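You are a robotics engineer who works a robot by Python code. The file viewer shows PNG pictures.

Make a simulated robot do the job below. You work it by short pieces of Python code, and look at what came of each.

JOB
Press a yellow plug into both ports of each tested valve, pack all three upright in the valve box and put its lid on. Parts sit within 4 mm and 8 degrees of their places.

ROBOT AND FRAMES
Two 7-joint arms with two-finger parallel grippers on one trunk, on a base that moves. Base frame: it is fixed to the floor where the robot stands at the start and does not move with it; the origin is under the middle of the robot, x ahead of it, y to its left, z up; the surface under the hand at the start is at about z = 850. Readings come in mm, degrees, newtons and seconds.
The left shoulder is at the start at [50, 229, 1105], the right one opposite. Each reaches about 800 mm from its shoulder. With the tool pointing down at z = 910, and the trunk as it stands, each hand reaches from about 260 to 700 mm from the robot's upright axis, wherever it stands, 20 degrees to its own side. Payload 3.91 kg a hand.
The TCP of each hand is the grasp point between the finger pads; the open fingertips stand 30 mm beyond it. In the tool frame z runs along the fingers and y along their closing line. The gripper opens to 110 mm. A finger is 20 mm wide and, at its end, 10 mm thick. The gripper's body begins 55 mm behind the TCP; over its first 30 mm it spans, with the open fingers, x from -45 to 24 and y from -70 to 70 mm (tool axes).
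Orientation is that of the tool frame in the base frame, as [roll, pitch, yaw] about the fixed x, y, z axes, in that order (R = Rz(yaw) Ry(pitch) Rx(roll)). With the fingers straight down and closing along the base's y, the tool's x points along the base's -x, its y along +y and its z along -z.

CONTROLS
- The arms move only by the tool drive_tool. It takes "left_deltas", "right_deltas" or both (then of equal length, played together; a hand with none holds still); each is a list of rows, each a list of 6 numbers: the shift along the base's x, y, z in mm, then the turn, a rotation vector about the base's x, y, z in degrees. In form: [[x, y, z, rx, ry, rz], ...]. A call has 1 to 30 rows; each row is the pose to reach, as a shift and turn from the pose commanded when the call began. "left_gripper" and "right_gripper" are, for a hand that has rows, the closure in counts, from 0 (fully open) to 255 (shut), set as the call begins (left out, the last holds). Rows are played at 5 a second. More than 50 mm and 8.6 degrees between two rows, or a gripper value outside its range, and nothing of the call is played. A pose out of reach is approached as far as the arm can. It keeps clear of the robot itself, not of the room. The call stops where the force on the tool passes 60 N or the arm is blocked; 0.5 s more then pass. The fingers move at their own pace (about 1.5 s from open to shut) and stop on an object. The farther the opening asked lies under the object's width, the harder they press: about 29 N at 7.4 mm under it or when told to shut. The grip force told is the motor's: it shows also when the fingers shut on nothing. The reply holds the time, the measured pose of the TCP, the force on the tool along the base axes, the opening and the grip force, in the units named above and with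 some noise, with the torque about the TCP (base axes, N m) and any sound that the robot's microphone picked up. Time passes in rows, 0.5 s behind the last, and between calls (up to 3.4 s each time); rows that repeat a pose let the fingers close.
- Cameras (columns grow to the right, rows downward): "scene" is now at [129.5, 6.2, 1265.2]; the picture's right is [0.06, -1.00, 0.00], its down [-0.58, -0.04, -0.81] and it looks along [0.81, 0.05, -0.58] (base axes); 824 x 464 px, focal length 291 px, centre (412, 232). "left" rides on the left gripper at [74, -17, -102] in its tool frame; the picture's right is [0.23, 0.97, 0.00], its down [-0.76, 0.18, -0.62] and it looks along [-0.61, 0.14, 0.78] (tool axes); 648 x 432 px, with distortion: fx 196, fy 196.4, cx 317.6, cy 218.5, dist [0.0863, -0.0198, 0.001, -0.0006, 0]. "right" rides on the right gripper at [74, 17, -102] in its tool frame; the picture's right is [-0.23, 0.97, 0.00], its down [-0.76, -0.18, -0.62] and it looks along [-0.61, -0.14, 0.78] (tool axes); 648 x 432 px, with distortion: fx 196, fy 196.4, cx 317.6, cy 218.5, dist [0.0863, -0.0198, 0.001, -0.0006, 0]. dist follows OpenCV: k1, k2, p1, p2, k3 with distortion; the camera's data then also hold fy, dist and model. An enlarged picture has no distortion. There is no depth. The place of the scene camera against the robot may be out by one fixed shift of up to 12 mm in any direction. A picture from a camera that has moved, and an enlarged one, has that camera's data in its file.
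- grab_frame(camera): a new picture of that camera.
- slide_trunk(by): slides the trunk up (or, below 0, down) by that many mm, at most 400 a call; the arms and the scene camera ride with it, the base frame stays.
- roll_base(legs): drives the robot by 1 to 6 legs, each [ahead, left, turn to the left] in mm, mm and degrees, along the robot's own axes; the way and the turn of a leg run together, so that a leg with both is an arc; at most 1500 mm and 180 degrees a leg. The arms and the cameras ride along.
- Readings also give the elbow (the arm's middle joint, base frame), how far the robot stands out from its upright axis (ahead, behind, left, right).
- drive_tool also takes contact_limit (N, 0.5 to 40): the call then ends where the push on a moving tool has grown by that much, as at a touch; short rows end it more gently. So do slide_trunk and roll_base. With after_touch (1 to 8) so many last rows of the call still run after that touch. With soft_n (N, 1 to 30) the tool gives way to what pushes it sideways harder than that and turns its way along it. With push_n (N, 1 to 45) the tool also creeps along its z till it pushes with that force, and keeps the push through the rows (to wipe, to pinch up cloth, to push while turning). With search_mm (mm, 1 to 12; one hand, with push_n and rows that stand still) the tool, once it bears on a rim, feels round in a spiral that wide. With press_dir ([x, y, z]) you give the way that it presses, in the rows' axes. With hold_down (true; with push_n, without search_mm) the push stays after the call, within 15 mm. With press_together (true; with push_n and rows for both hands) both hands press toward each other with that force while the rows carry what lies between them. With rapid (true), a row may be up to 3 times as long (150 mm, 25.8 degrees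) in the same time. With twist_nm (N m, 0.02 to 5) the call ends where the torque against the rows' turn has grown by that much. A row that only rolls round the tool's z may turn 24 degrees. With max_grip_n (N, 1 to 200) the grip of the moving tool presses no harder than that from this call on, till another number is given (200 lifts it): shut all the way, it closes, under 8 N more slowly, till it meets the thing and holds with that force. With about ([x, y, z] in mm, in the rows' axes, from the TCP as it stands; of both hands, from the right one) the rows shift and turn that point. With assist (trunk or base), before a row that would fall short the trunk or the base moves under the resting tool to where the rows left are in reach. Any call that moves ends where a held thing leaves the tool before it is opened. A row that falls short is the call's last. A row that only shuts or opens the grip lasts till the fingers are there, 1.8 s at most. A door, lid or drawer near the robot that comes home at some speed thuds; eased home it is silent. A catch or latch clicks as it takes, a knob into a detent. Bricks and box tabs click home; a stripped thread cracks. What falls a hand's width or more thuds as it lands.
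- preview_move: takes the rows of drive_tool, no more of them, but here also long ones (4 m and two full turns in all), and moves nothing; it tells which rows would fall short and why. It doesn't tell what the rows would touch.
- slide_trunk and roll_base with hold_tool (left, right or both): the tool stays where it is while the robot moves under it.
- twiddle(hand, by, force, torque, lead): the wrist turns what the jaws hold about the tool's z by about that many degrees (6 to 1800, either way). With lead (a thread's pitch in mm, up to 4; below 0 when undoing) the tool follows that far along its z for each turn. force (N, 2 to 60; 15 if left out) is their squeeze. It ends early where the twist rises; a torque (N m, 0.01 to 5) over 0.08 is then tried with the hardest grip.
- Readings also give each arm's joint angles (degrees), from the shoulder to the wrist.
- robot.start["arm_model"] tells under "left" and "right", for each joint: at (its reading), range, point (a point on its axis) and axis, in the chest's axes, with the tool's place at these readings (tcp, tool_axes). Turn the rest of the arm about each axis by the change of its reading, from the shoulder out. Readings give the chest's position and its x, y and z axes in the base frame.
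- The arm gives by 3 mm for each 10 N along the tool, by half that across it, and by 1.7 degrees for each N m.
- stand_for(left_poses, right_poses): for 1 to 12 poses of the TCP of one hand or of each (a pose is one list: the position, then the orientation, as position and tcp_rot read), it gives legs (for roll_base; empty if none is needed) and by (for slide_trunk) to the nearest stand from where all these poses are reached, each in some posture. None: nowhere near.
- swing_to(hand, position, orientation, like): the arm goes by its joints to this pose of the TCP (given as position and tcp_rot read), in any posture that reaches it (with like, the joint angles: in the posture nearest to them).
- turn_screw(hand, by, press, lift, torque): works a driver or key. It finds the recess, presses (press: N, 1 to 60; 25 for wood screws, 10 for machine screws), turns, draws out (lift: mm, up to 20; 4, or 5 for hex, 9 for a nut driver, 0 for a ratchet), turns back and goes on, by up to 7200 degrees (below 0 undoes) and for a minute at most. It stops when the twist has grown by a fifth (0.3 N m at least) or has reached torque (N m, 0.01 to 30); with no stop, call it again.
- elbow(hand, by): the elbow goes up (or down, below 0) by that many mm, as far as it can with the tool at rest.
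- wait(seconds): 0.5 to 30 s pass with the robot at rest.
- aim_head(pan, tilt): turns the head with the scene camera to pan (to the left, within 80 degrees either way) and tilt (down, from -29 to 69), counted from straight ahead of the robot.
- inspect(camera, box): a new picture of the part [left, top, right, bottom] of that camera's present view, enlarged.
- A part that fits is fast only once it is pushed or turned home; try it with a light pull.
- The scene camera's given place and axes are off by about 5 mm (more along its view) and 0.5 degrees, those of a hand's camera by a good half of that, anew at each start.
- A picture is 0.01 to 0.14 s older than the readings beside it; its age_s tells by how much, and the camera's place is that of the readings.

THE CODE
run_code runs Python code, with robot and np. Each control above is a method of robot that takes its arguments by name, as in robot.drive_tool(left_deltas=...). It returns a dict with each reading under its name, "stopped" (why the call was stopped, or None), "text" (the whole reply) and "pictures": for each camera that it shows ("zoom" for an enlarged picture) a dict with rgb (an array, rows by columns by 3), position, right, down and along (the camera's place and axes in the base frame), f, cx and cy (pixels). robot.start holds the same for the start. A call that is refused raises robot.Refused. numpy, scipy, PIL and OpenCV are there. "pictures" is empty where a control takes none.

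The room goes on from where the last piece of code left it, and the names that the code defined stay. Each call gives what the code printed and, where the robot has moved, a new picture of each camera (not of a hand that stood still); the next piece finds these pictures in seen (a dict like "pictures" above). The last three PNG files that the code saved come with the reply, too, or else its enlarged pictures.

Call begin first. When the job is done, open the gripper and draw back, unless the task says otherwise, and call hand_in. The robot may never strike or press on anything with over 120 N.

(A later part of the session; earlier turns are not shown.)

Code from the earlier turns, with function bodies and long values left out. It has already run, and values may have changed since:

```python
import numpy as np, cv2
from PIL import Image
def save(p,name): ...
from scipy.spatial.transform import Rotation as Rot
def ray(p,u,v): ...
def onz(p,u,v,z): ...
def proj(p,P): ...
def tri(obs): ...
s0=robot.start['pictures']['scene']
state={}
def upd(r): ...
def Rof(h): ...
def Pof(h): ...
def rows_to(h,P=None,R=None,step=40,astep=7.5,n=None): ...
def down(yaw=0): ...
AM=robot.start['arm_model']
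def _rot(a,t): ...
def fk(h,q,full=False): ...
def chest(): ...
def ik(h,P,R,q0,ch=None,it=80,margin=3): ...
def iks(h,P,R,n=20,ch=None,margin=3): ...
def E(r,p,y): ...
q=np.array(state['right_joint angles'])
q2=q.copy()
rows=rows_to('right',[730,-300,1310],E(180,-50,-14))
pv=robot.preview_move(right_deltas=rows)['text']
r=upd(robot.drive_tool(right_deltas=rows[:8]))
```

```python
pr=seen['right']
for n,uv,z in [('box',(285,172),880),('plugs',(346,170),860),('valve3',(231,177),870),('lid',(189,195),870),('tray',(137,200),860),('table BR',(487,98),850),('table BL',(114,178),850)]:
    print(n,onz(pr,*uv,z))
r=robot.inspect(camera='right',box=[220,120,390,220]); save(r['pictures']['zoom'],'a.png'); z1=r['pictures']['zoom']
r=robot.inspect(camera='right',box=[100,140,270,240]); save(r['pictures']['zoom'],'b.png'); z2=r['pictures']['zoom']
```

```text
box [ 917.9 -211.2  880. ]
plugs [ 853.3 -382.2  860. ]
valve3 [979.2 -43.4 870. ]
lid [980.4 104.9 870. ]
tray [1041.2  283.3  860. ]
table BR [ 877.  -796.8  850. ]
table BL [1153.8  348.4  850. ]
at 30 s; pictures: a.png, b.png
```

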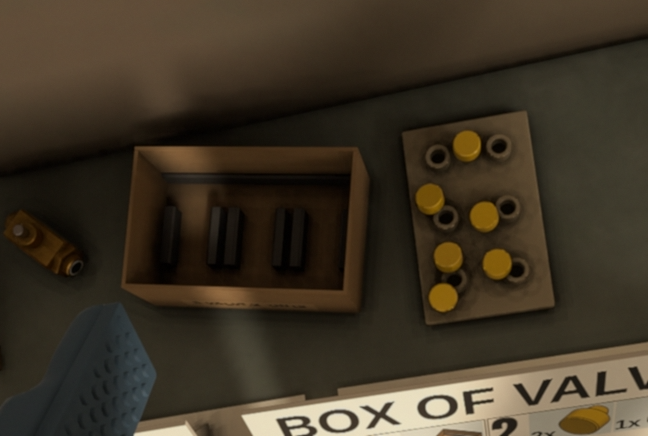

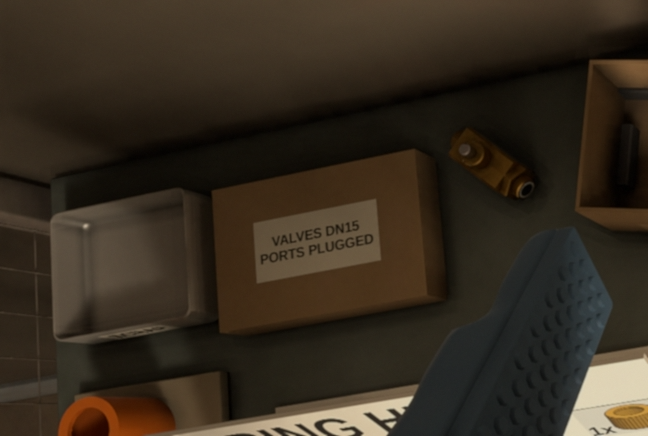

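```python
for n,P in [('box',[918,-211,890]),('plugs',[853,-382,880]),('valve3',[979,-43,875]),('lid',[980,105,880]),('valve1',[618,366,875])]:
    for h in('left','right'):
        for o in ([180,0,166],[180,-30,-14]):
            try:
                r=robot.stand_for(**{h+'_poses':[P+o]}); print(n,h,o,r['text'])
            except Exception as e: print(n,h,o,e)
```

```text
box left [180, 0, 166] legs: [[225.0, -75.0, 0.0], [0.0, 0.0, -90.0]]
by: -100.0
box left [180, -30, -14] legs: [[225.0, -225.0, 0.0], [0.0, 0.0, -30.0]]
by: -100.0
box right [180, 0, 166] legs: [[225.0, -75.0, 0.0], [0.0, 0.0, 60.0]]
by: -100.0
box right [180, -30, -14] legs: [[300.0, 75.0, 0.0]]
by: -100.0
plugs left [180, 0, 166] legs: [[225.0, -75.0, 0.0], [0.0, 0.0, -90.0]]
by: -100.0
plugs left [180, -30, -14] legs: [[225.0, -225.0, 0.0], [0.0, 0.0, -30.0]]
by: -200.0
plugs right [180, 0, 166] legs: [[225.0, -75.0, 0.0], [0.0, 0.0, 30.0]]
by: -200.0
plugs right [180, -30, -14] legs: [[225.0, -75.0, 0.0]]
by: -200.0
valve3 left [180, 0, 166] legs: [[225.0, -75.0, 0.0], [0.0, 0.0, -60.0]]
by: -200.0
valve3 left [180, -30, -14] legs: [[300.0, -75.0, 0.0], [0.0, 0.0, -15.0]]
by: -200.0
valve3 right [180, 0, 166] legs: [[300.0, 225.0, 0.0], [0.0, 0.0, 60.0]]
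by: -200.0
valve3 right [180, -30, -14] legs: [[300.0, 150.0, 0.0], [0.0, 0.0, 15.0]]
by: -200.0
lid left [180, 0, 166] legs: [[300.0, 225.0, 0.0], [0.0, 0.0, -90.0]]
by: -100.0
lid left [180, -30, -14] legs: [[300.0, 0.0, 0.0], [0.0, 0.0, -15.0]]
by: -200.0
lid right [180, 0, 166] legs: [[300.0, 225.0, 0.0], [0.0, 0.0, 60.0]]
by: -100.0
lid right [180, -30, -14] legs: [[300.0, 225.0, 0.0], [0.0, 0.0, 15.0]]
by: -200.0
valve1 left [180, 0, 166] legs: [[150.0, 0.0, 0.0]]
by: 0.0
valve1 left [180, -30, -14] legs: [[75.0, 75.0, 0.0]]
by: 0.0
valve1 right [180, 0, 166] legs: [[300.0, 225.0, 0.0]]
by: -100.0
valve1 right [180, -30, -14] legs: [[225.0, 225.0, 0.0]]
by: -100.0
at 30 s; pictures: scene
```

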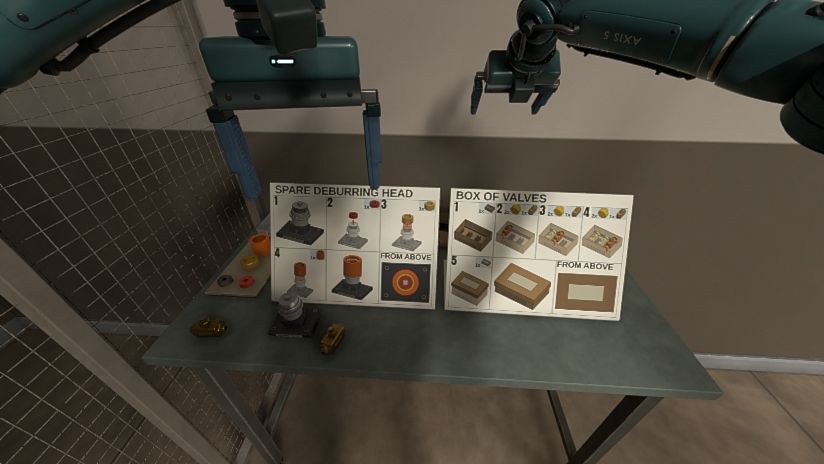

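```python
def go(h,P=None,R=None,step=40,astep=7.5,check=True,quiet=False,**kw):
    rows=rows_to(h,P,R,step,astep)
    if len(rows)>30: rows=rows_to(h,P,R,n=30)
    if check:
        pv=robot.preview_move(**{h+'_deltas':rows})['text']
        if 'every row' not in pv:
            print('NOT MOVED',pv);return None
    r=upd(robot.drive_tool(**{h+'_deltas':rows},**kw))
    if not quiet: print(h,'stop:',r['stopped'],'P',state[h+'_position'],'R',state[h+'_tcp_rot'],'F',state[h+'_wrist_force'],'w',state[h+'_width'],'q',state[h+'_joint angles'])
    return r
def grab(c): return robot.grab_frame(camera=c)['pictures'][c]
def zoom(c,box): return robot.inspect(camera=c,box=[int(b) for b in box])['pictures']['zoom']
go('right',[430,-330,1300],E(180,0,0))
b1=grab('right')
go('right',[400,-330,1220],E(180,15,-25))
b2=grab('right');save(b2,'a.png')
print(state['stands out'])
```

```text
right stop: None P [429.1, -328.5, 1301.6] R [-179.9, -0.2, -0.3] F [0.3, 0.6, -0.1] w 110.1 q [-39.7, 123.8, 60.9, 94.3, -62.9, 102.2, 34.3]
right stop: None P [401.8, -330.9, 1218.4] R [179.8, 15.3, -25.0] F [-0.6, 0.2, 0.0] w 110.1 q [-44.5, 120.7, 51.8, 97.4, -55.9, 98.8, 56.5]
[511.0, 295.0, 368.0, 558.0]
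at 33 s; pictures: scene, right, a.png
```

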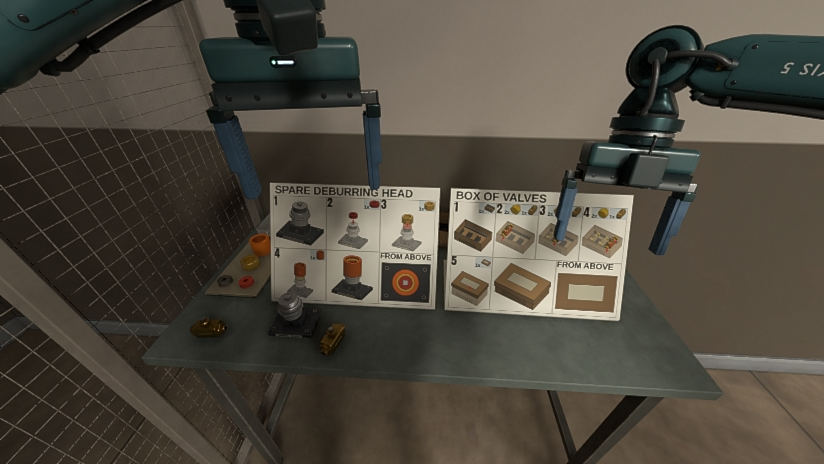

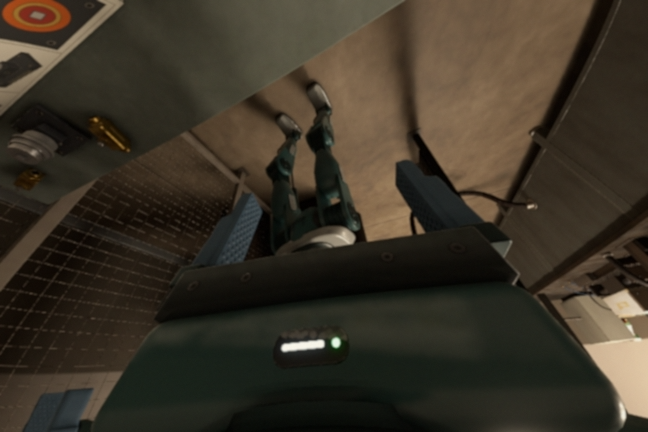

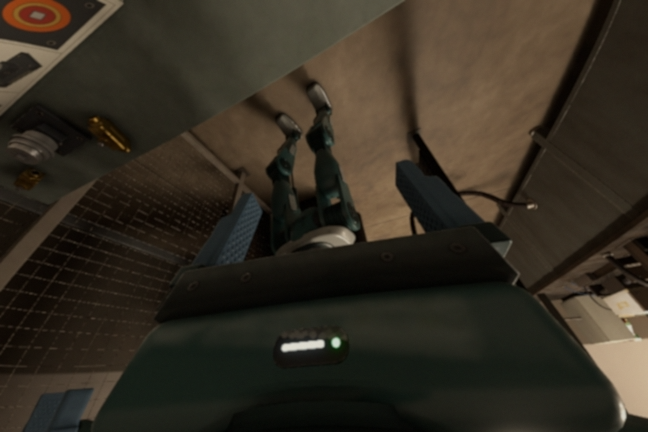

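```python
save(zoom('right',[220,70,460,270]),'a.png')
go('right',[380,-330,1200],E(180,35,-35))
b3=grab('right')
save(zoom('right',[200,40,460,260]),'b.png')
print(onz(b2,316,84,0),onz(b2,279,114,0),onz(b2,414,133,0),onz(b2,534,131,0),onz(b2,243,175,0))
print(b2['position'],b3['position'])
```

```text
right stop: None P [377.8, -330.2, 1201.0] R [180.0, 34.8, -34.8] F [0.3, -0.3, 0.1] w 110.1 q [-45.9, 121.1, 42.7, 91.4, -39.7, 101.7, 57.9]
[  66.4 -159.6    0. ] [ 86.7 121.6   0. ] [-613.2 -514.     0. ] [-1173.9 -1170.2     0. ] [-63.9 704.2   0. ]
[ 482.6 -387.4 1296.7] [ 465.3 -413.5 1243.1]
at 34 s; pictures: scene, right, a.png, b.png
```

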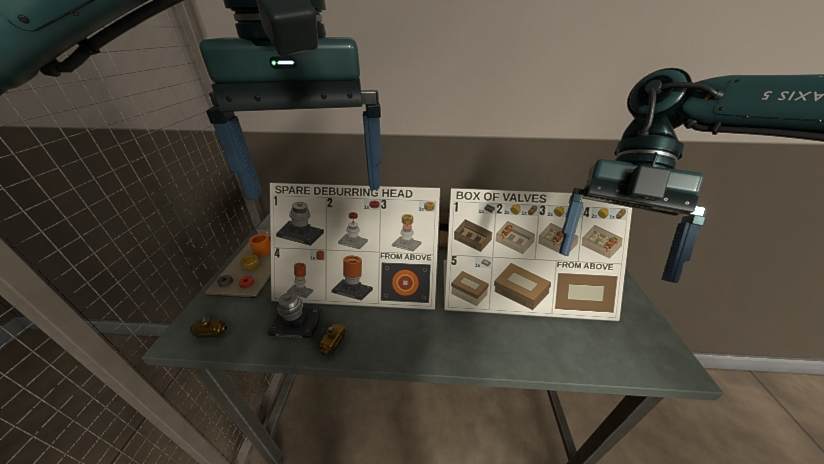

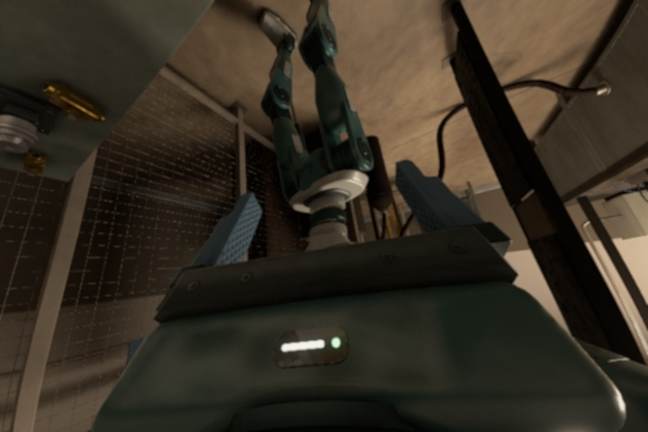

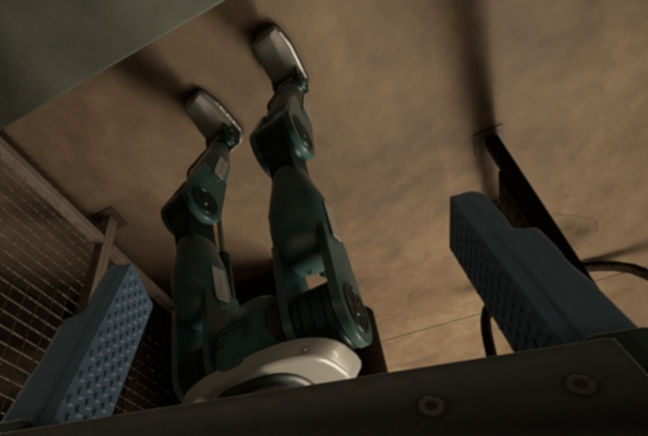

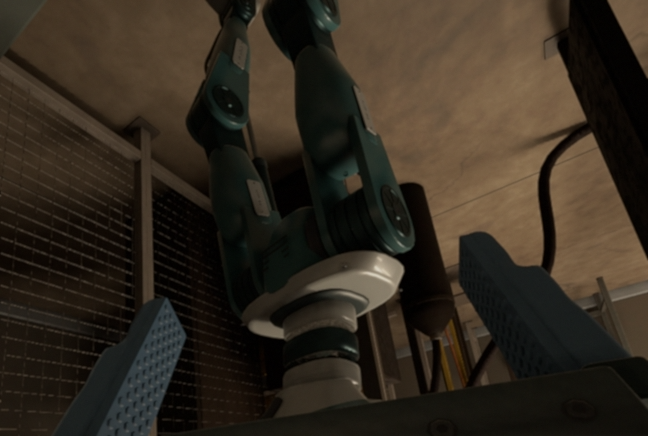

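```python
za=zoom('right',[200,40,460,260])
go('right',[330,-400,1150],E(180,35,-60))
b4=grab('right');zb=zoom('right',[170,10,470,270]);save(zb,'a.png')
def mark(p,pts,name,s=1):
    im=np.ascontiguousarray(p['rgb']).copy()
    if s!=1: im=cv2.resize(im,None,fx=s,fy=s,interpolation=cv2.INTER_CUBIC)
    for P in pts:
        u,v=(proj(p,P)+.5)*s-.5;cv2.circle(im,(int(round(u)),int(round(v))),2,(255,0,0),-1)
    Image.fromarray(im).save(name)
mark(za,[[0,0,z] for z in range(300,1300,100)]+[[x,y,850] for x in(-100,0,100) for y in(-200,200)],'b.png')
mark(zb,[[0,0,z] for z in range(300,1300,100)]+[[x,y,850] for x in(-100,0,100) for y in(-200,200)],'a.png')
```

```text
right stop: None P [331.9, -402.2, 1149.6] R [-179.9, 35.2, -59.9] F [-0.4, -0.7, -0.2] w 110.1 q [-34.2, 96.0, 34.4, 97.9, -51.5, 99.9, 74.1]
at 36 s; pictures: scene, right, b.png, a.png
```

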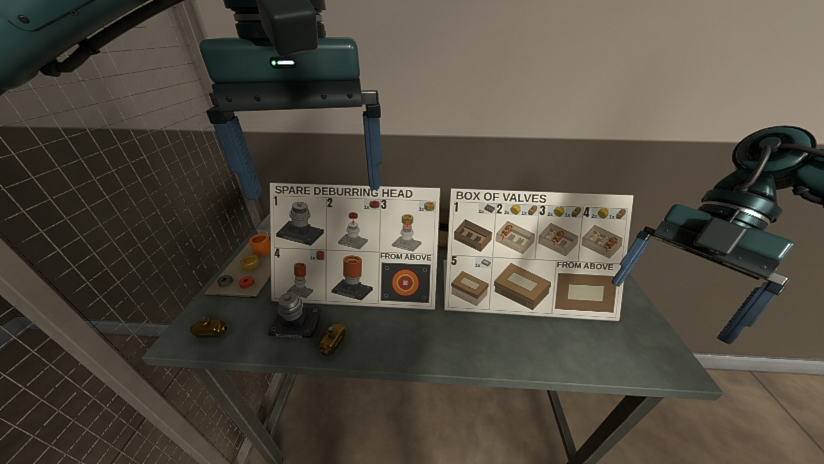

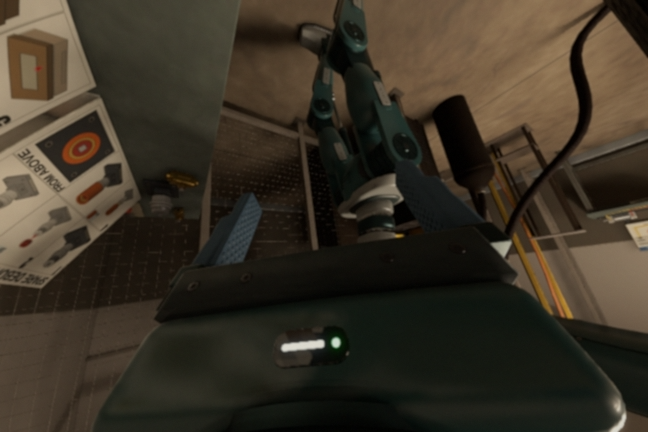

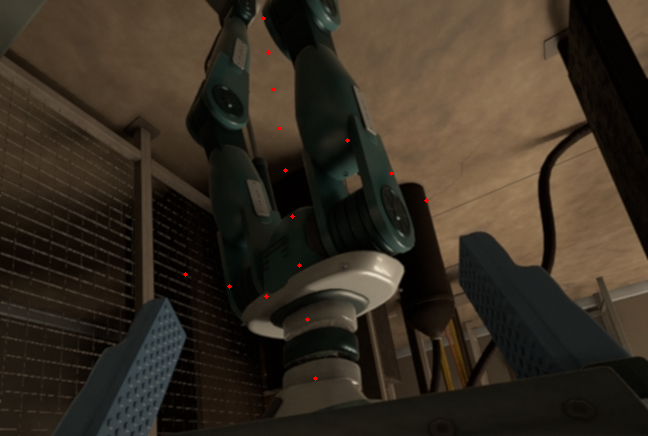

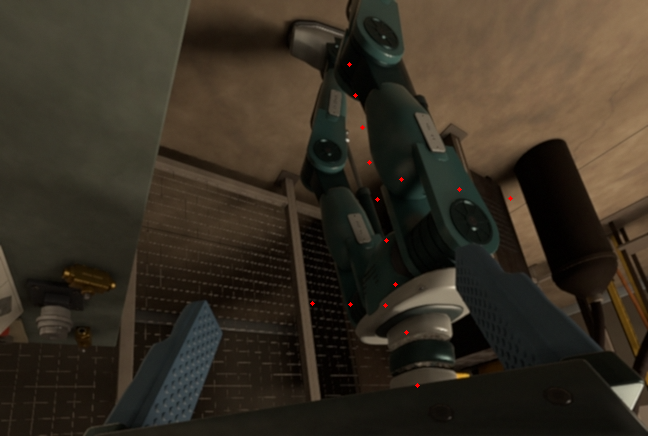

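```python
s2=seen['scene']
FL=onz(s2,143,358,850);FR=onz(s2,722,392,850);print(FL,FR)
d=FL-FR;d/=np.linalg.norm(d);TH=np.degrees(np.arctan2(-d[0],d[1]));print(TH)
TH=-13.8
RT=Rot.from_euler('z',TH,degrees=True)
def T(u,w,z): return RT.apply([u,w,z])
def toT(P): return RT.inv().apply(P)
def ET(r,p,y): return RT*E(r,p,y)
print(toT(FL),toT(FR))
for n,a,b in [('cardV tl',(548,113),(451,188)),('cardV tr',None,(633,195)),('cardD tr',(534,111),(440,188))]:
    if a: print(n,toT(tri([(s0,*a),(s2,*b)])[0]))
    else: print(n,toT(onz(s2,*b,1126)))
print(toT(onz(s2,270,183,1126)))
def chT(u,w,z,yaw=0): return T(u,w,z),(RT*E(0,0,yaw)).as_matrix()
def segdist(a,b):
    # distance from arm segment to card-top line (u=762,z=1126), 2D
    a=toT(a)[[0,2]];b=toT(b)[[0,2]];p=np.array([762,1126.]);t=np.clip((p-a)@(b-a)/((b-a)@(b-a)),0,1);q=a+t*(b-a)
    return np.linalg.norm(q-p)*(1 if (q[1]>p[1] or q[0]>p[0]) else -1)
def report(h,P,R,ch,n=25):
    out=[]
    for q in iks(h,P,R,n=n,ch=ch):
        pts=fk(h,q,True)[2]@ch[1].T+ch[0]
        out.append((segdist(pts[3],pts[5]),q,toT(pts[3])))
    out.sort(key=lambda x:-x[0])
    for o in out[:6]: print('   %.0f'%o[0],o[1],o[2])
for yaw in(0,180):
    print('right',yaw);report('right',T(920,-168,885),ET(180,0,yaw),chT(350,60,1280))
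    print('left',yaw);report('left',T(941,13,900),ET(180,0,yaw),chT(350,-216,1280))
```

```text
[590.1 497.7 850. ] [ 307.7 -674.   850. ]
-13.549876033348392
[454.4 624.1 850. ] [ 459.6 -581.1  850. ]
cardV tl [ 776.5  -39.1 1122.3]
cardV tr [ 759.9 -456.1 1126. ]
cardD tr [ 766.6  -12.  1126.3]
[ 767.4  408.1 1126. ]
right 0
   59 [  87.8  -19.6  136.4   55.2 -119.8  -51.5  154.1] [ 696.   -78.1 1254.1]
   59 [ 87.7 -19.7 136.1  55.3  60.7  51.6 -26.1] [ 695.7  -77.5 1253.6]
   55 [  42.8    9.2  -18.5   55.4 -160.8   95.     9.7] [ 622.4 -212.1 1067.4]
   55 [ 42.7  -9.4  18.4  55.4 160.8  95.   -9.5] [ 622.3 -124.8 1067.5]
   55 [  42.8    9.1  -18.5   55.3 -160.9   95.     9.7] [ 622.7 -211.9 1067.6]
   54 [  43.3   10.4  -21.3   55.3   21.9  -94.5 -169. ] [ 623.6 -218.  1069.9]
left 0
   59 [  83.4  -20.   123.5   48.  -110.9  -59.8  155.9] [ 693.7  -77.4 1235. ]
   59 [ 83.3 -20.  123.3  47.9  69.2  59.9 -24.1] [ 693.7  -77.4 1234.5]
   40 [  76.2   23.  -104.1   48.1  -86.6   67.1   26. ] [ 683.4  116.3 1205.7]
   36 [  48.3    8.   -18.7   48.1 -160.9   93.7    8.3] [ 642.6   49.6 1089.4]
   36 [  48.3    8.   -18.7   48.1 -160.9   93.7    8.3] [ 642.6   49.7 1089.4]
   36 [ 48.3  -8.   18.7  48.1 160.9  93.7  -8.3] [ 642.6  -23.8 1089.5]
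right 180
   64 [ 90.  -17.2 143.4  55.4  52.5  48.6 156.3] [ 699.8  -89.  1264.1]
   63 [ 89.5 -17.8 141.7  55.3  54.5  49.3 155.8] [ 698.9  -86.2 1261.6]
   63 [  89.4   17.7 -141.4   55.4  -54.9   49.4 -155.4] [ 699.  -251.2 1261.3]
   58 [ 41.4  -2.4   4.4  55.3  -4.7 -96.5  -2.3] [ 619.8 -157.7 1060.7]
   53 [ 43.3 -10.8  21.5  55.3 157.7  94.4 169. ] [ 623.5 -118.2 1070.3]
   52 [  84.8   21.9 -128.    55.3  -68.9   55.  -151.7] [ 691.2 -270.1 1241.2]
left 180
   75 [ 89.6 -14.5 143.8  48.2  47.9  52.6 161. ] [ 702.9  -53.3 1261.6]
   75 [  89.3   14.9 -142.6   48.2  -49.2   53.  -160.6] [ 702.5   81.  1260.2]
   75 [ 89.2 -14.9 142.7  48.1  49.1  53.  160.6] [ 702.5  -54.8 1260.1]
   62 [  84.4   19.5 -126.3   48.1  -66.4   58.7 -156.3] [ 695.1  101.  1239.2]
   40 [ 47.   -1.6   3.7  48.2  -3.9 -95.1  -1.7] [ 640.3    5.5 1083.3]
   22 [  69.5   23.6  -87.2   48.1 -100.6   73.5 -154.4] [ 673.9  118.9 1178.8]
at 36 s; pictures: none, as the robot has not moved
```

```python
for n,a,b in [('Rhip disc',(396,210),(471,221)),('Lknee inner',(226,100),(326,150)),('R thigh label',(364,109),(429,132)),('L thigh label',(258,198),(358,227)),('plate left',(243,320),(356,330))]:
    print(n,tri([(za,*a),(zb,*b)]))
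for yaw,u in((-30,290),(-45,255),(-60,235),(-90,225)):
    off=E(0,0,yaw).apply([50,229,0])
    for dw in(-100,0,100):
      for ty in (180,):
        print('left',yaw,u,dw,ty,'shoulder u',u+off[0]);
        out=[]
        ch=chT(u,13+dw-off[1],1280,yaw)
        for q in iks('left',T(941,13,900),ET(180,0,ty),n=14,ch=ch):
            pts=fk('left',q,True)[2]@ch[1].T+ch[0]
            out.append((segdist(pts[3],pts[5]),q,toT(pts[3])))
        out.sort(key=lambda x:-x[0])
        for o in out[:2]: print('   %.0f'%o[0],o[1],o[2])
```

```text
Rhip disc (array([ -26.3, -181.6,  888.8]), [0.5, 0.5])
Lknee inner (array([ 58.8,  79.1, 498.4]), [0.5, 0.5])
R thigh label (array([  13.8, -187.9,  730. ]), [0.1, 0.1])
L thigh label (array([ 21.2,  59.9, 729.8]), [2.2, 2.2])
plate left (array([ 29.6, 131.1, 951.1]), [6.1, 6.1])
left -30 290 -100 180 shoulder u 447.8012701892219
   108 [ 95.6  22.9 143.3  64.2  52.2  45.5 141.4] [ 757.1 -113.6 1291.4]
   64 [  76.1   69.1 -109.5   64.3  -79.6   58.7 -156.8] [ 695.7   96.5 1242.8]
left -30 290 0 180 shoulder u 447.8012701892219
   103 [ 95.6   9.6 142.8  67.8  56.3  45.1 149.6] [ 742.6  -84.  1294. ]
   96 [ 92.9   6.3 136.7  67.8  64.7  48.9 146.7] [ 737.5  -99.1 1280.8]
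left -30 290 100 180 shoulder u 447.8012701892219
   103 [  93.9   39.8 -141.9   64.3  -60.    48.6 -138.5] [ 755.8  153.5 1281. ]
   93 [ 94.4  -1.  143.4  64.2  55.   46.6 163.2] [ 720.   -36.5 1287.7]
left -45 255 -100 180 shoulder u 452.28279195104676
   71 [  65.1   83.5 -101.4   65.9  -76.3   56.1 -156.5] [ 702.3   95.4 1253.4]
   71 [  64.6   83.5 -100.8   65.9  -76.3   56.1 -156.5] [ 702.3   95.4 1253.2]
left -45 255 0 180 shoulder u 452.28279195104676
   78 [  75.8   74.7 -109.8   69.5  -81.    57.4 -142.1] [ 727.6  153.5 1249. ]
   69 [  63.7   75.3  -93.4   69.4  -85.8   60.7 -141.8] [ 722.5  159.6 1235.6]
left -45 255 100 180 shoulder u 452.28279195104676
   105 [  94.9   55.9 -141.9   65.9  -62.7   49.  -136.8] [ 759.5  159.2 1280. ]
   90 [  83.6   61.1 -119.8   66.   -77.1   56.5 -133.2] [ 753.4  183.9 1251.7]
left -60 235 -100 180 shoulder u 458.31981746663644
   121 [-63.  116.8 -34.5  68.   17.3  35.2 157.8] [ 763.9  -52.5 1324.1]
   110 [150.6  78.6 141.6  68.  144.2 -38.3   9.1] [ 742.5   33.4 1315.2]
left -60 235 0 180 shoulder u 458.31981746663644
   95 [ -63.    93.2   20.7   71.5  -72.2   50.9 -142.6] [ 741.   141.6 1274.3]
   95 [-63.   93.1  20.8  71.5 107.7 -51.   37.4] [ 740.9  141.8 1274.2]
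left -60 235 100 180 shoulder u 458.31981746663644
   90 [  72.5   77.1 -106.5   68.   -80.1   57.5 -131.5] [ 757.3  191.  1248.3]
   85 [  64.3   77.5  -95.7   68.   -83.    59.4 -131.1] [ 755.2  195.4 1240.7]
left -90 225 -100 180 shoulder u 454.0
   117 [   0.1   99.7 -110.5   66.4 -146.7  -38.7  -30.7] [ 762.7  -80.  1313.5]
   117 [  45.1  106.7 -135.7   66.4   -1.1   35.3  169. ] [ 754.9  -23.4 1323.3]
left -90 225 0 180 shoulder u 454.0
   121 [-24.9 103.9 -74.3  70.   17.6  34.  169. ] [ 759.6  -15.4 1328.1]
   118 [  41.7  105.5 -115.3   70.   -30.2   35.8 -161.7] [ 757.6   62.9 1323.1]
left -90 225 100 180 shoulder u 454.0
   118 [165.   79.  120.4  66.5 155.  -37.2  26.2] [ 761.6   92.3 1318.1]
   118 [164.4  79.  120.8  66.5 155.3 -37.1  26. ] [ 761.5   91.7 1318.2]
at 36 s; pictures: none, as the robot has not moved
```

```python
go('right',[380,-300,1320],E(180,0,0))
def pose():
    x,y,hd=state['robot x, y, heading'];p=toT([x,y,0]);return np.array([p[0],p[1],hd-TH])
def legs_to(u,w,yaw,turn_first=True):
    x,y,hd=state['robot x, y, heading'];tgt=T(u,w,0);d=tgt-np.array([x,y,0]);dh=yaw+TH-hd
    L=[]
    if turn_first:
        if abs(dh)>0.5:L.append([0,0,float(dh)]);hd+=dh
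        dl=E(0,0,-hd).apply(d)
        if np.linalg.norm(dl)>2:L.append([float(dl[0]),float(dl[1]),0])
    else:
        dl=E(0,0,-hd).apply(d)
        if np.linalg.norm(dl)>2:L.append([float(dl[0]),float(dl[1]),0])
        if abs(dh)>0.5:L.append([0,0,float(dh)])
    return L
def walk(u,w,yaw,turn_first=True,**kw):
    L=legs_to(u,w,yaw,turn_first)
    if not L: return
    t0=state['t'];r=upd(robot.roll_base(legs=L,**kw));print('walk stop:',r['stopped'],'pose',pose(),'dt %.1f'%(state['t']-t0),'chest',state['chest position']);return r
r=walk(200,-230,-30)
print(r['text'])
robot.aim_head(pan=25,tilt=45)
```

```text
right stop: None P [379.7, -299.3, 1321.1] R [-180.0, -0.1, -0.2] F [-0.3, 0.5, -0.4] w 110.1 q [-26.8, 124.5, 52.8, 103.9, -55.0, 100.5, 40.4]
walk stop: None pose [ 205.9 -223.7  -29.6] dt 4.4 chest [147.2, -269.9, 1280.5]
t: 42.6
left_position: [475.7, -524.2, 1324.2]
left_tcp_rot: [180.0, 0.1, 136.8]
left_wrist_force: [0.0, -0.7, -0.4]
left_wrist_torque: [0.0, 0.01, 0.04]
left_width: 109.9
left_grasp_force: 0.0
left_joint angles: [109.0, 16.9, -71.4, 86.6, -71.6, 114.1, -103.3]
left_elbow: [596.0, -280.9, 1384.9]
right_position: [217.1, -748.1, 1318.0]
right_tcp_rot: [179.8, -0.1, -43.7]
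right_wrist_force: [0.1, 0.0, -0.1]
right_wrist_torque: [0.02, -0.03, -0.01]
right_width: 110.1
right_grasp_force: 0.2
right_joint angles: [-26.8, 124.4, 52.8, 103.9, -55.0, 100.5, 40.5]
right_elbow: [-75.5, -716.6, 1443.1]
trunk travel left (down, up): [-501.0, 2.0]
robot x, y, heading: [146.6, -266.4, -43.4]
stands out: [481.0, 295.0, 368.0, 549.0]
chest position: [147.2, -269.9, 1280.5]
chest axes: [[0.7273, -0.6863, -0.0004], [0.6863, 0.7273, 0.0002], [0.0002, -0.0004, 1.0]]
head pan, tilt: [-10.1, 35.0]
at 44 s; pictures: scene, right, left
```

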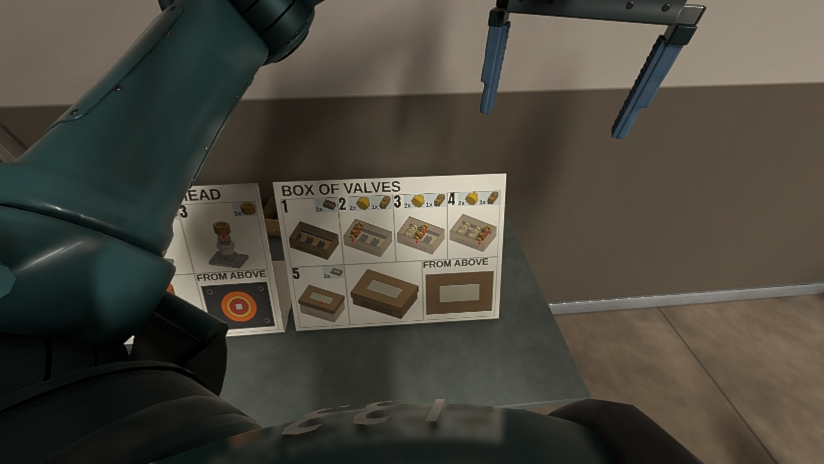

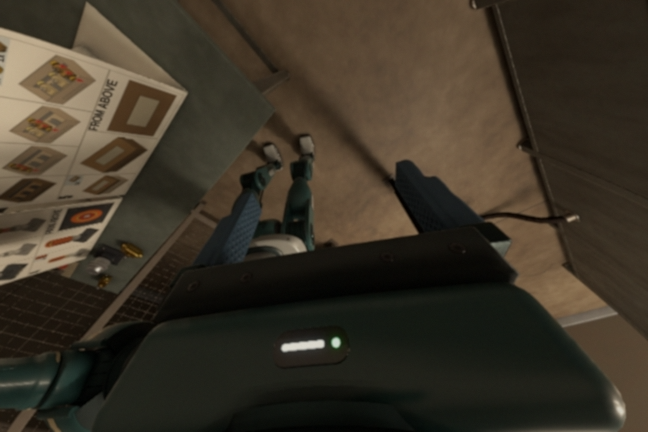

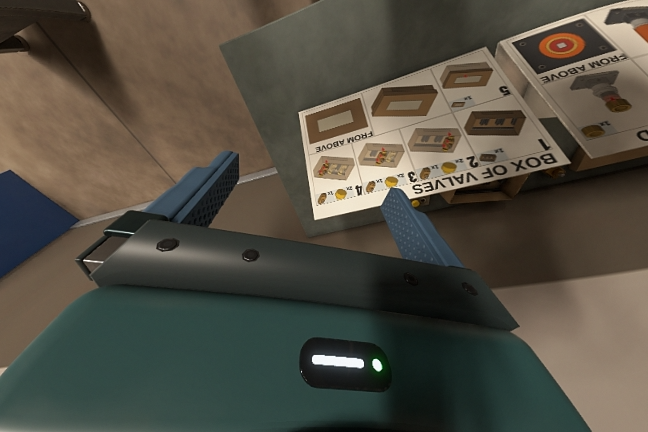

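```python
save(zoom('scene',[270,170,510,330]),'a.png')
r=walk(280,-260,-30)
save(zoom('right',[170,90,380,270]),'b.png')
print(toT(Pof('left')),toT(state['left_elbow']))
```

```text
walk stop: stopped in leg 1: the robot was blocked (the scanner: something stands in the base's way); the commanded pose is now the measured one pose [ 260.5 -254.4  -29.4] dt 5.7 chest [192.4, -308.5, 1280.4]
[ 641.3 -422.3 1324. ] [ 700.2 -155.2 1385.7]
at 48 s; pictures: scene, right, left, a.png, b.png
```

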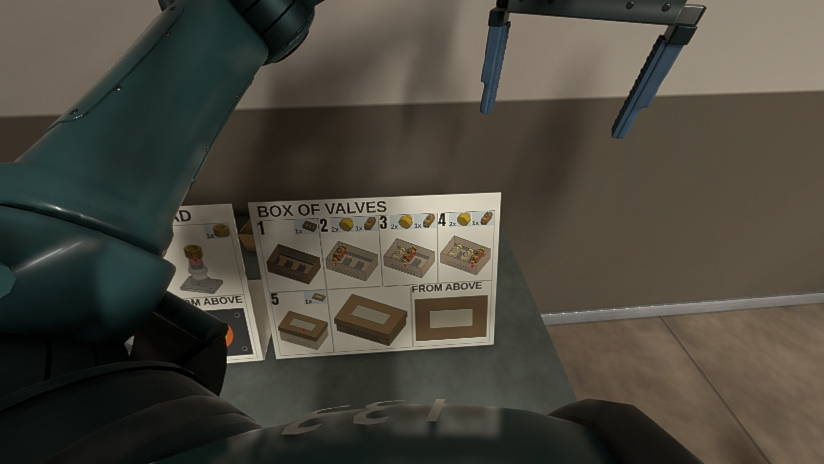

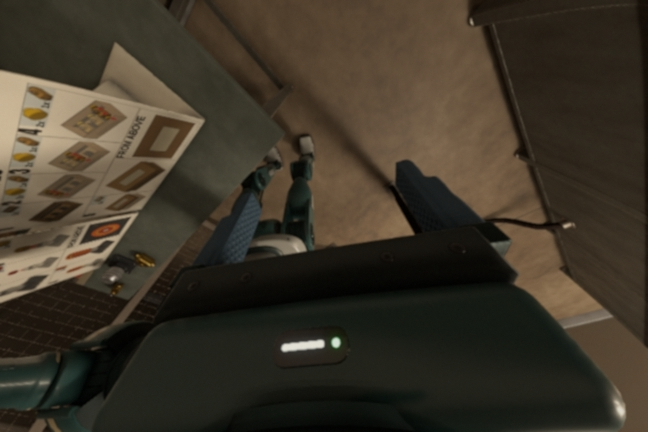

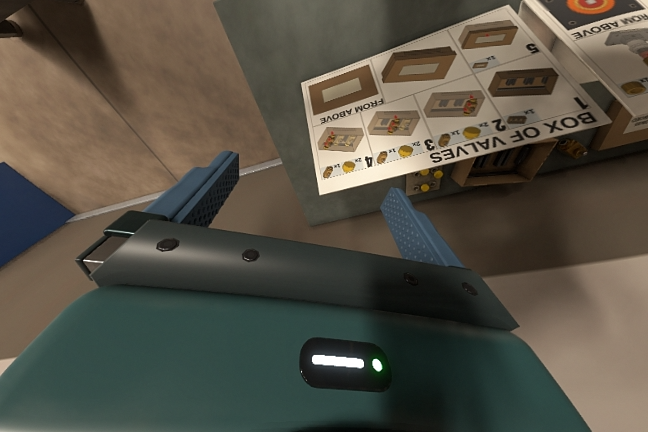

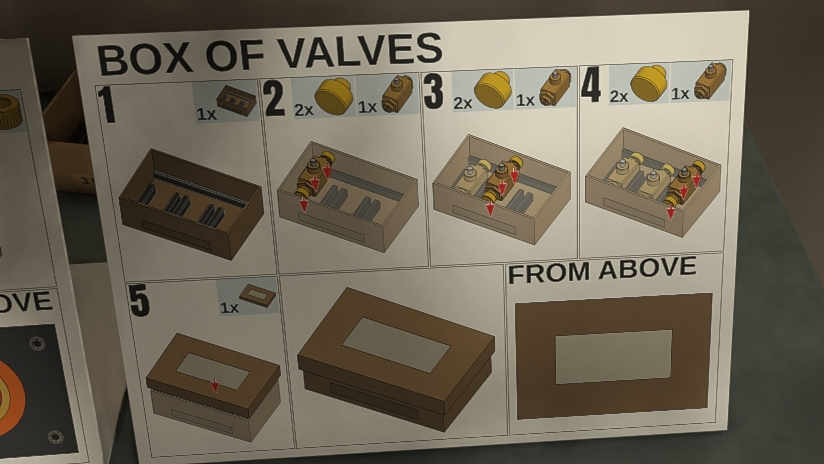

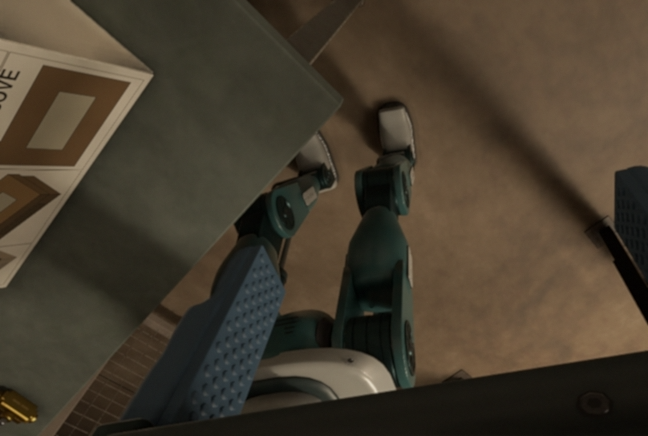

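```python
def swivel_scan(h,P,R,ch,q0,n=60):
    # follow the self-motion both ways from q0's solution
    q,e=ik(h,P,R,q0,ch)
    if e>1: return []
    rg=np.array(AM[h]['range']);out=[]
    for sg in(1,-1):
        qq=q.copy();prev=None
        for i in range(n):
            p,r,pts,axs=fk(h,qq,True);w=pts@ch[1].T+ch[0]
            out.append((segdist(w[3],w[5]),qq.copy(),toT(w[3])))
            J=np.vstack([np.cross(axs,p-pts).T,200*axs.T]);nv=np.linalg.svd(J)[2][-1]
            if prev is None: nv*=sg
            elif nv@prev<0: nv=-nv
            prev=nv;q2=qq+nv*6
            if (q2<rg[:,0]+3).any() or (q2>rg[:,1]-3).any():break
            qq,e=ik(h,P,R,q2,ch)
            if e>1:break
    out.sort(key=lambda x:-x[0]);return out
for yaw,u in((-60,230),(-75,240),(-90,255)):
    off=E(0,0,yaw).apply([50,229,0])
    for dw in(-100,0,100,200):
        ch=chT(u,13+dw-off[1],1280,yaw)
        o=swivel_scan('left',T(941,13,900),ET(180,0,180),ch,[90,50,-130,65,-60,50,-130])
        print(yaw,dw,'sh u %.0f'%(u+off[0]),*(['%.0f'%o[0][0],o[0][1],o[0][2],'worst %.0f'%o[-1][0]] if o else []))
```

```text
-60 -100 sh u 453 106 [ -26.6   99.5  -38.    66.2  -40.2   40.6 -169. ] [ 735.6   39.5 1307.9] worst 69
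-60 0 sh u 453 92 [ 102.5   86.8 -144.    69.7  -72.2   51.8 -143.6] [ 736.7  139.9 1270.5] worst -32
-60 100 sh u 453 104 [  97.4   71.5 -143.8   66.2  -64.2   49.5 -136.1] [ 760.   162.2 1278.2] worst -33
-60 200 sh u 453 101 [  91.5   55.2 -142.6   54.7  -53.4   51.1 -134.3] [ 761.4  174.4 1269.2] worst -32
-75 -100 sh u 474 118 [  39.9  105.5 -110.1   73.1  -37.    35.4 -169. ] [ 755.4   36.8 1325.3] worst -31
-75 0 sh u 474 130 [ -29.7  107.2  -49.5   76.4  -18.8   30.  -167.4] [ 777.4   43.  1340.4] worst -31
-75 100 sh u 474 129 [ -54.4  113.5  -21.1   73.1  -22.4   32.6 -153.5] [ 779.    85.1 1332.8] worst 104
-75 200 sh u 474 112 [  94.5   73.9 -140.5   62.5  -63.    50.9 -126.7] [ 784.1  193.6 1272.3] worst -35
-90 -100 sh u 484 123 [  61.4  118.2 -134.5   76.1  -36.9   33.3 -168.4] [ 764.    37.  1331.9] worst 27
-90 0 sh u 484 135 [  18.4  106.9 -101.1   79.4  -16.8   27.7 -168.3] [ 786.3   39.1 1346.4] worst -29
-90 100 sh u 484 133 [ -16.3  105.   -60.9   76.1  -23.8   30.8 -151.8] [ 787.9   85.8 1338.3] worst -28
-90 200 sh u 484 126 [ -50.6  104.5  -16.5   65.8  -35.4   39.6 -136.4] [ 785.6  145.2 1310.8] worst 114
at 48 s; pictures: none, as the robot has not moved
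```

```python
ch0=(np.array([0,0,1280.]),np.eye(3))
def RZX(z,x):
    z=np.array(z,float);z/=np.linalg.norm(z);x=np.array(x,float);x-=z*(x@z);x/=np.linalg.norm(x)
    return Rot.from_matrix(np.c_[x,np.cross(z,x),z])
for name,P,R in [('hold x up',[400,0,1080],RZX([.6,.8,0],[0,0,1])),('hold x down',[400,0,1080],RZX([.6,.8,0],[0,0,-1])),('pick cam fwd',[300,-150,880],E(180,0,0)),('pick cam back',[300,-150,880],E(180,0,180))]:
    print(name)
    for q in iks('right',P,R,n=14,ch=ch0): print('  ',q,fk('right',q,True)[2][3]+ch0[0])
print('left press')
for q in iks('left',[400,0,1150],E(180,0,180),n=10,ch=ch0): print('  ',q,fk('left',q,True)[2][3]+ch0[0])
```

```text
hold x up
   [ -13.8  -20.    -5.2  124.7 -123.1   62.7  -67. ] [  -0.1 -121.2  993. ]
   [ 32.3  44.7 -70.6 124.7 139.2  19.1  85.1] [ 180.6 -433.5 1086. ]
   [-13.8 -20.   -5.2 124.6  56.9 -62.7 113. ] [  -0.1 -121.3  992.9]
   [  14.7   37.   -50.3  124.7    5.   -13.6 -150.3] [ 127.4 -403.3 1034.8]
   [  10.6   34.   -45.4  124.7   20.7  -14.6 -168.8] [ 112.5 -390.7 1022.2]
   [ 31.3  44.4 -69.5 124.7 -39.7 -18.6 -96.5] [ 177.9 -432.6 1083.2]
   [   8.3   32.   -42.6  124.7 -151.3   15.8    1.4] [ 103.5 -381.9 1014.9]
   [ -13.5  -17.4   -6.6  124.7 -122.6   60.4  -65.3] [   0.2 -134.1  988.4]
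   [ 31.   44.3 -69.  124.7 -39.  -18.4 -97.3] [ 176.9 -432.2 1082.2]
   [ 30.8  44.3 -68.9 124.7 -38.8 -18.3 -97.6] [ 176.5 -432.1 1081.9]
hold x down
   [  10.5   34.   -45.4  124.7 -159.2   14.6 -169. ] [ 112.3 -390.4 1021.9]
   [ 10.7  34.1 -45.5 124.7  20.3 -14.6  11.7] [ 112.9 -390.9 1022.4]
   [  10.5   34.   -45.3  124.7 -159.2   14.6 -169. ] [ 112.2 -390.3 1021.9]
   [-13.8 -19.6  -5.4 124.7  56.9 -62.4 -66.7] [  -0.2 -123.2  992.2]
   [-12.7 -11.6  -9.6 124.7  58.4 -55.4 -61.5] [   2.6 -163.3  980.1]
   [  11.    34.4  -45.9  124.7 -161.    14.4 -166.8] [ 114.1 -392.1 1023.4]
   [ 11.9  35.1 -47.  124.7  15.6 -14.2  17.2] [ 117.4 -395.1 1026.2]
   [  10.5   34.   -45.3  124.7 -159.2   14.6 -169. ] [ 112.3 -390.4 1021.9]
   [ 52.4  46.7 -92.9 124.7 -55.1 -30.1 108.5] [ 229.3 -441.  1140.5]
   [ -8.3   5.5 -19.4 124.7  58.6 -39.8 -48.7] [  24.1 -251.8  971.2]
pick cam fwd
   [   0.9   20.3  -31.1  120.9 -161.   109.8   39.1] [  71.9 -327.   986. ]
   [  87.6   33.2 -133.8  120.9 -119.2   53.8   98.3] [ 316.6 -386.6 1254.8]
   [-11.3 -17.2  -5.8 120.8 160.9 109.8  -4.2] [  11.6 -135.4  986.3]
   [  27.    41.4  -63.7  120.9   42.   -93.6 -113.3] [ 168.7 -420.5 1066.1]
   [   9.8   30.9  -42.9  120.9   30.1 -104.1 -127.9] [ 110.7 -376.6 1013.5]
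   [   2.5   22.7  -33.4  120.8 -158.5  108.8   42. ] [  79.6 -338.5  990.8]
   [  64.4   43.9 -106.4  120.9   55.1  -72.2  -94.6] [ 261.1 -430.  1172.4]
   [-11.5 -19.7  -4.4 120.8 158.7 108.9  -6.7] [  11.4 -123.2  990.5]
pick cam back
   [  16.5   36.1  -51.2  120.9 -144.3   99.9 -121.2] [ 135.5 -399.1 1034.5]
   [  90.2   31.  -137.1  120.9 -118.7   51.   -79.8] [ 322.9 -376.8 1266. ]
   [  95.4   25.3 -144.   120.9 -117.9   44.4  -75. ] [ 335.6 -350.8 1290.9]
   [ -11.5  -19.9   -4.3  120.9  -21.5 -108.8   -6.9] [  11.3 -122.3  990.8]
   [ -11.5  -19.5   -4.5  120.9  -21.1 -109.    -6.5] [  11.3 -124.2  990.1]
   [   4.8   25.7  -36.4  120.9 -155.4  107.4 -134.4] [  89.9 -352.5  997.7]
   [ 20.8  38.6 -56.4 120.9  38.6 -97.2  62.3] [ 149.9 -409.5 1047.7]
left press
   [ 93.5  15.8 -83.1 100.1 -85.2  97.1 -95.2] [ 352.9  294.5 1301.2]
   [ 79.9  12.4 -67.8 100.1 -96.8 111.3 -95.5] [ 353.3  277.3 1233.5]
   [ 137.4    1.  -132.9  100.1  -38.    55.  -117.8] [ 269.9  219.7 1499.2]
   [ 84.2  13.9 -72.7 100.1 -92.9 106.6 -95.1] [ 354.6  284.9 1255.3]
at 48 s; pictures: none, as the robot has not moved
```

```python
walk(170,-150,-30)
def toB(P):  # robot(chest xy) frame -> base ; z absolute
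    x,y,hd=state['robot x, y, heading'];return E(0,0,hd).apply([P[0],P[1],0])+np.array([x,y,P[2]])
def RB(R): return E(0,0,state['robot x, y, heading'][2])*R
def toR(P):
    x,y,hd=state['robot x, y, heading'];return E(0,0,-hd).apply(np.array(P,float)-np.array([x,y,0]))
def swing(h,P,R,like=None):
    kw={} if like is None else {'like':[float(v) for v in like]}
    r=upd(robot.swing_to(hand=h,position=[float(v) for v in P],orientation=[float(v) for v in R.as_euler('xyz',degrees=True)],**kw))
    print(h,'swing stop:',r['stopped'],'P',state[h+'_position'],'R',state[h+'_tcp_rot'],'q',state[h+'_joint angles'],'out',state['stands out']);return r
P=toB([420,-230,1180]);R=RB(RZX([.8,.3,-.4],[0,0,1]))
q,e=ik('right',P,R,[40,40,-70,115,-10,-40,-100]);print(q,e)
swing('right',P,R,q)
```

```text
walk stop: None pose [ 166.3 -150.8  -29.8] dt 2.0 chest [127.3, -182.6, 1281.4]
[  56.1   86.3  -60.2  141.    38.5  -38.8 -124.2] 17.049631967009475
Traceback (most recent call last):
  File "code25", line 13, in <module>
    swing('right',P,R,q)
    ~~~~~^^^^^^^^^^^^^^^
  File "code25", line 9, in swing
    r=upd(robot.swing_to(hand=h,position=[float(v) for v in P],orientation=[float(v) for v in R.as_euler('xyz',degrees=True)],**kw))
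          ~~~~~~~~~~~~~~^^^^^^^^^^^^^^^^^^^^^^^^^^^^^^^^^^^^^^^^^^^^^^^^^^^^^^^^^^^^^^^^^^^^^^^^^^^^^^^^^^^^^^^^^^^^^^^^^^^^^^^^^^^
Refused: it found no way there; nothing moved
at 50 s; pictures: scene, right, left
```

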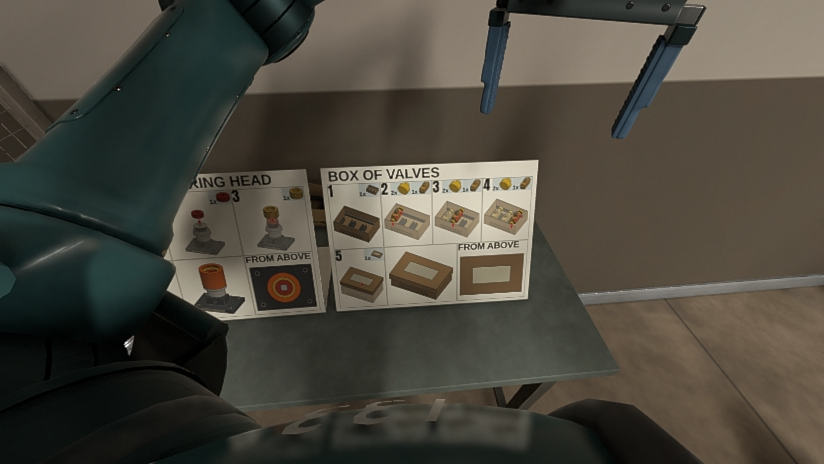

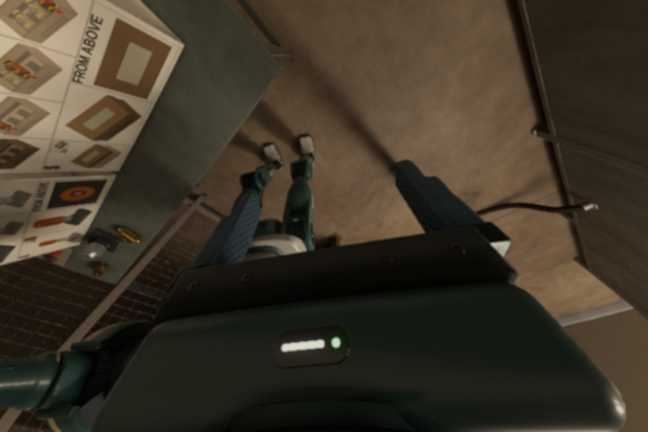

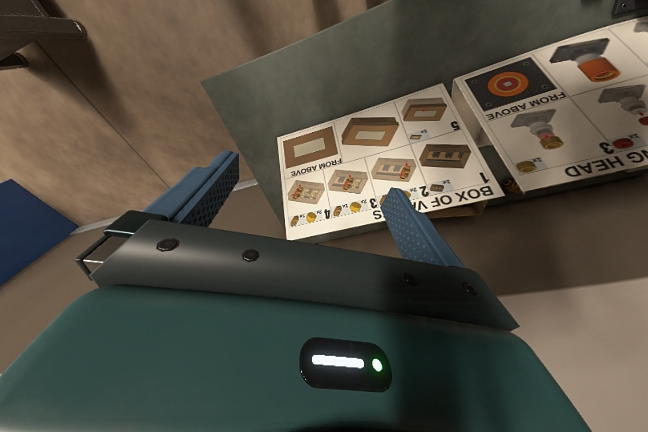

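```python
def fkB(h,q):
    c,A=chest();p,r,pts,axs=fk(h,q,True);return A@p+c,Rot.from_matrix(A@r),pts@A.T+c
def pathinfo(h,q1,q0=None,n=6):
    q0=np.array(state[h+'_joint angles']) if q0 is None else np.array(q0,float)
    for t in np.linspace(0,1,n):
        P,R,pts=fkB(h,q0+t*(np.array(q1)-q0));print('  tcpR',toR(P),'tcpT',toT(P),'elbowR',toR(pts[3]),'z',R.as_matrix()[:,2])
def swingq(h,q):
    P,R,_=fkB(h,q);return swing(h,P,R,q)
qa=[20,60,-35,112,-20,10,-20];qb=[35,30,-40,110,0,-30,-100]
pathinfo('right',qa);print();pathinfo('right',qb,qa)
```

```text
tcpR [ 378.6 -295.8 1320.8] tcpT [ 347.8 -595.6 1320.8] elbowR [ 144.  -472.2 1444.3] z [ 0. -0. -1.]
  tcpR [ 393.6 -315.5 1279.9] tcpT [ 351.  -620.2 1279.9] elbowR [ 101.2 -509.5 1395.5] z [ 0.4  0.2 -0.9]
  tcpR [ 417.5 -317.6 1243.8] tcpT [ 370.8 -633.9 1243.8] elbowR [  74.5 -530.9 1331. ] z [ 0.7  0.3 -0.7]
  tcpR [ 448.9 -302.5 1209. ] tcpT [ 405.5 -636.4 1209. ] elbowR [  68.8 -534.5 1259.2] z [ 0.9  0.3 -0.3]
  tcpR [ 481.9 -262.9 1170.7] tcpT [ 453.8 -618.5 1170.7] elbowR [  85.  -519.9 1189.8] z [ 1.   0.2 -0.1]
  tcpR [ 504.8 -188.8 1129.7] tcpT [ 510.5 -565.5 1129.7] elbowR [ 120.3 -488.2 1132.2] z [1. 0. 0.]

  tcpR [ 504.8 -188.8 1129.7] tcpT [ 510.5 -565.5 1129.7] elbowR [ 120.3 -488.2 1132.2] z [1. 0. 0.]
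  tcpR [ 528.1 -174.2 1144.8] tcpT [ 538.  -564.4 1144.8] elbowR [ 138.3 -469.3 1111.4] z [ 1.  -0.1  0.1]
  tcpR [ 547.7 -157.  1157.5] tcpT [ 563.5 -559.3 1157.5] elbowR [ 157.7 -447.8 1094.1] z [ 1.  -0.1  0.1]
  tcpR [ 563.4 -136.  1168. ] tcpT [ 587.6 -548.8 1168. ] elbowR [ 178.  -423.8 1080.5] z [ 1.  -0.2  0.1]
  tcpR [ 574.5 -110.3 1176.9] tcpT [ 610.  -532.  1176.9] elbowR [ 198.6 -397.5 1070.9] z [ 1.  -0.3  0.1]
  tcpR [ 580.2  -79.5 1185.3] tcpT [ 630.2 -508.1 1185.3] elbowR [ 218.9 -369.4 1065.2] z [ 1.  -0.3  0.1]
at 50 s; pictures: none, as the robot has not moved
```

```python
walk(170,-150,-70)
robot.aim_head(pan=-35,tilt=25);print(state['stands out'])
```

```text
walk stop: None pose [ 171.6 -147.6  -69.8] dt 2.5 chest [131.4, -184.6, 1279.7]
[481.0, 295.0, 369.0, 547.0]
at 55 s; pictures: scene, right, left
```

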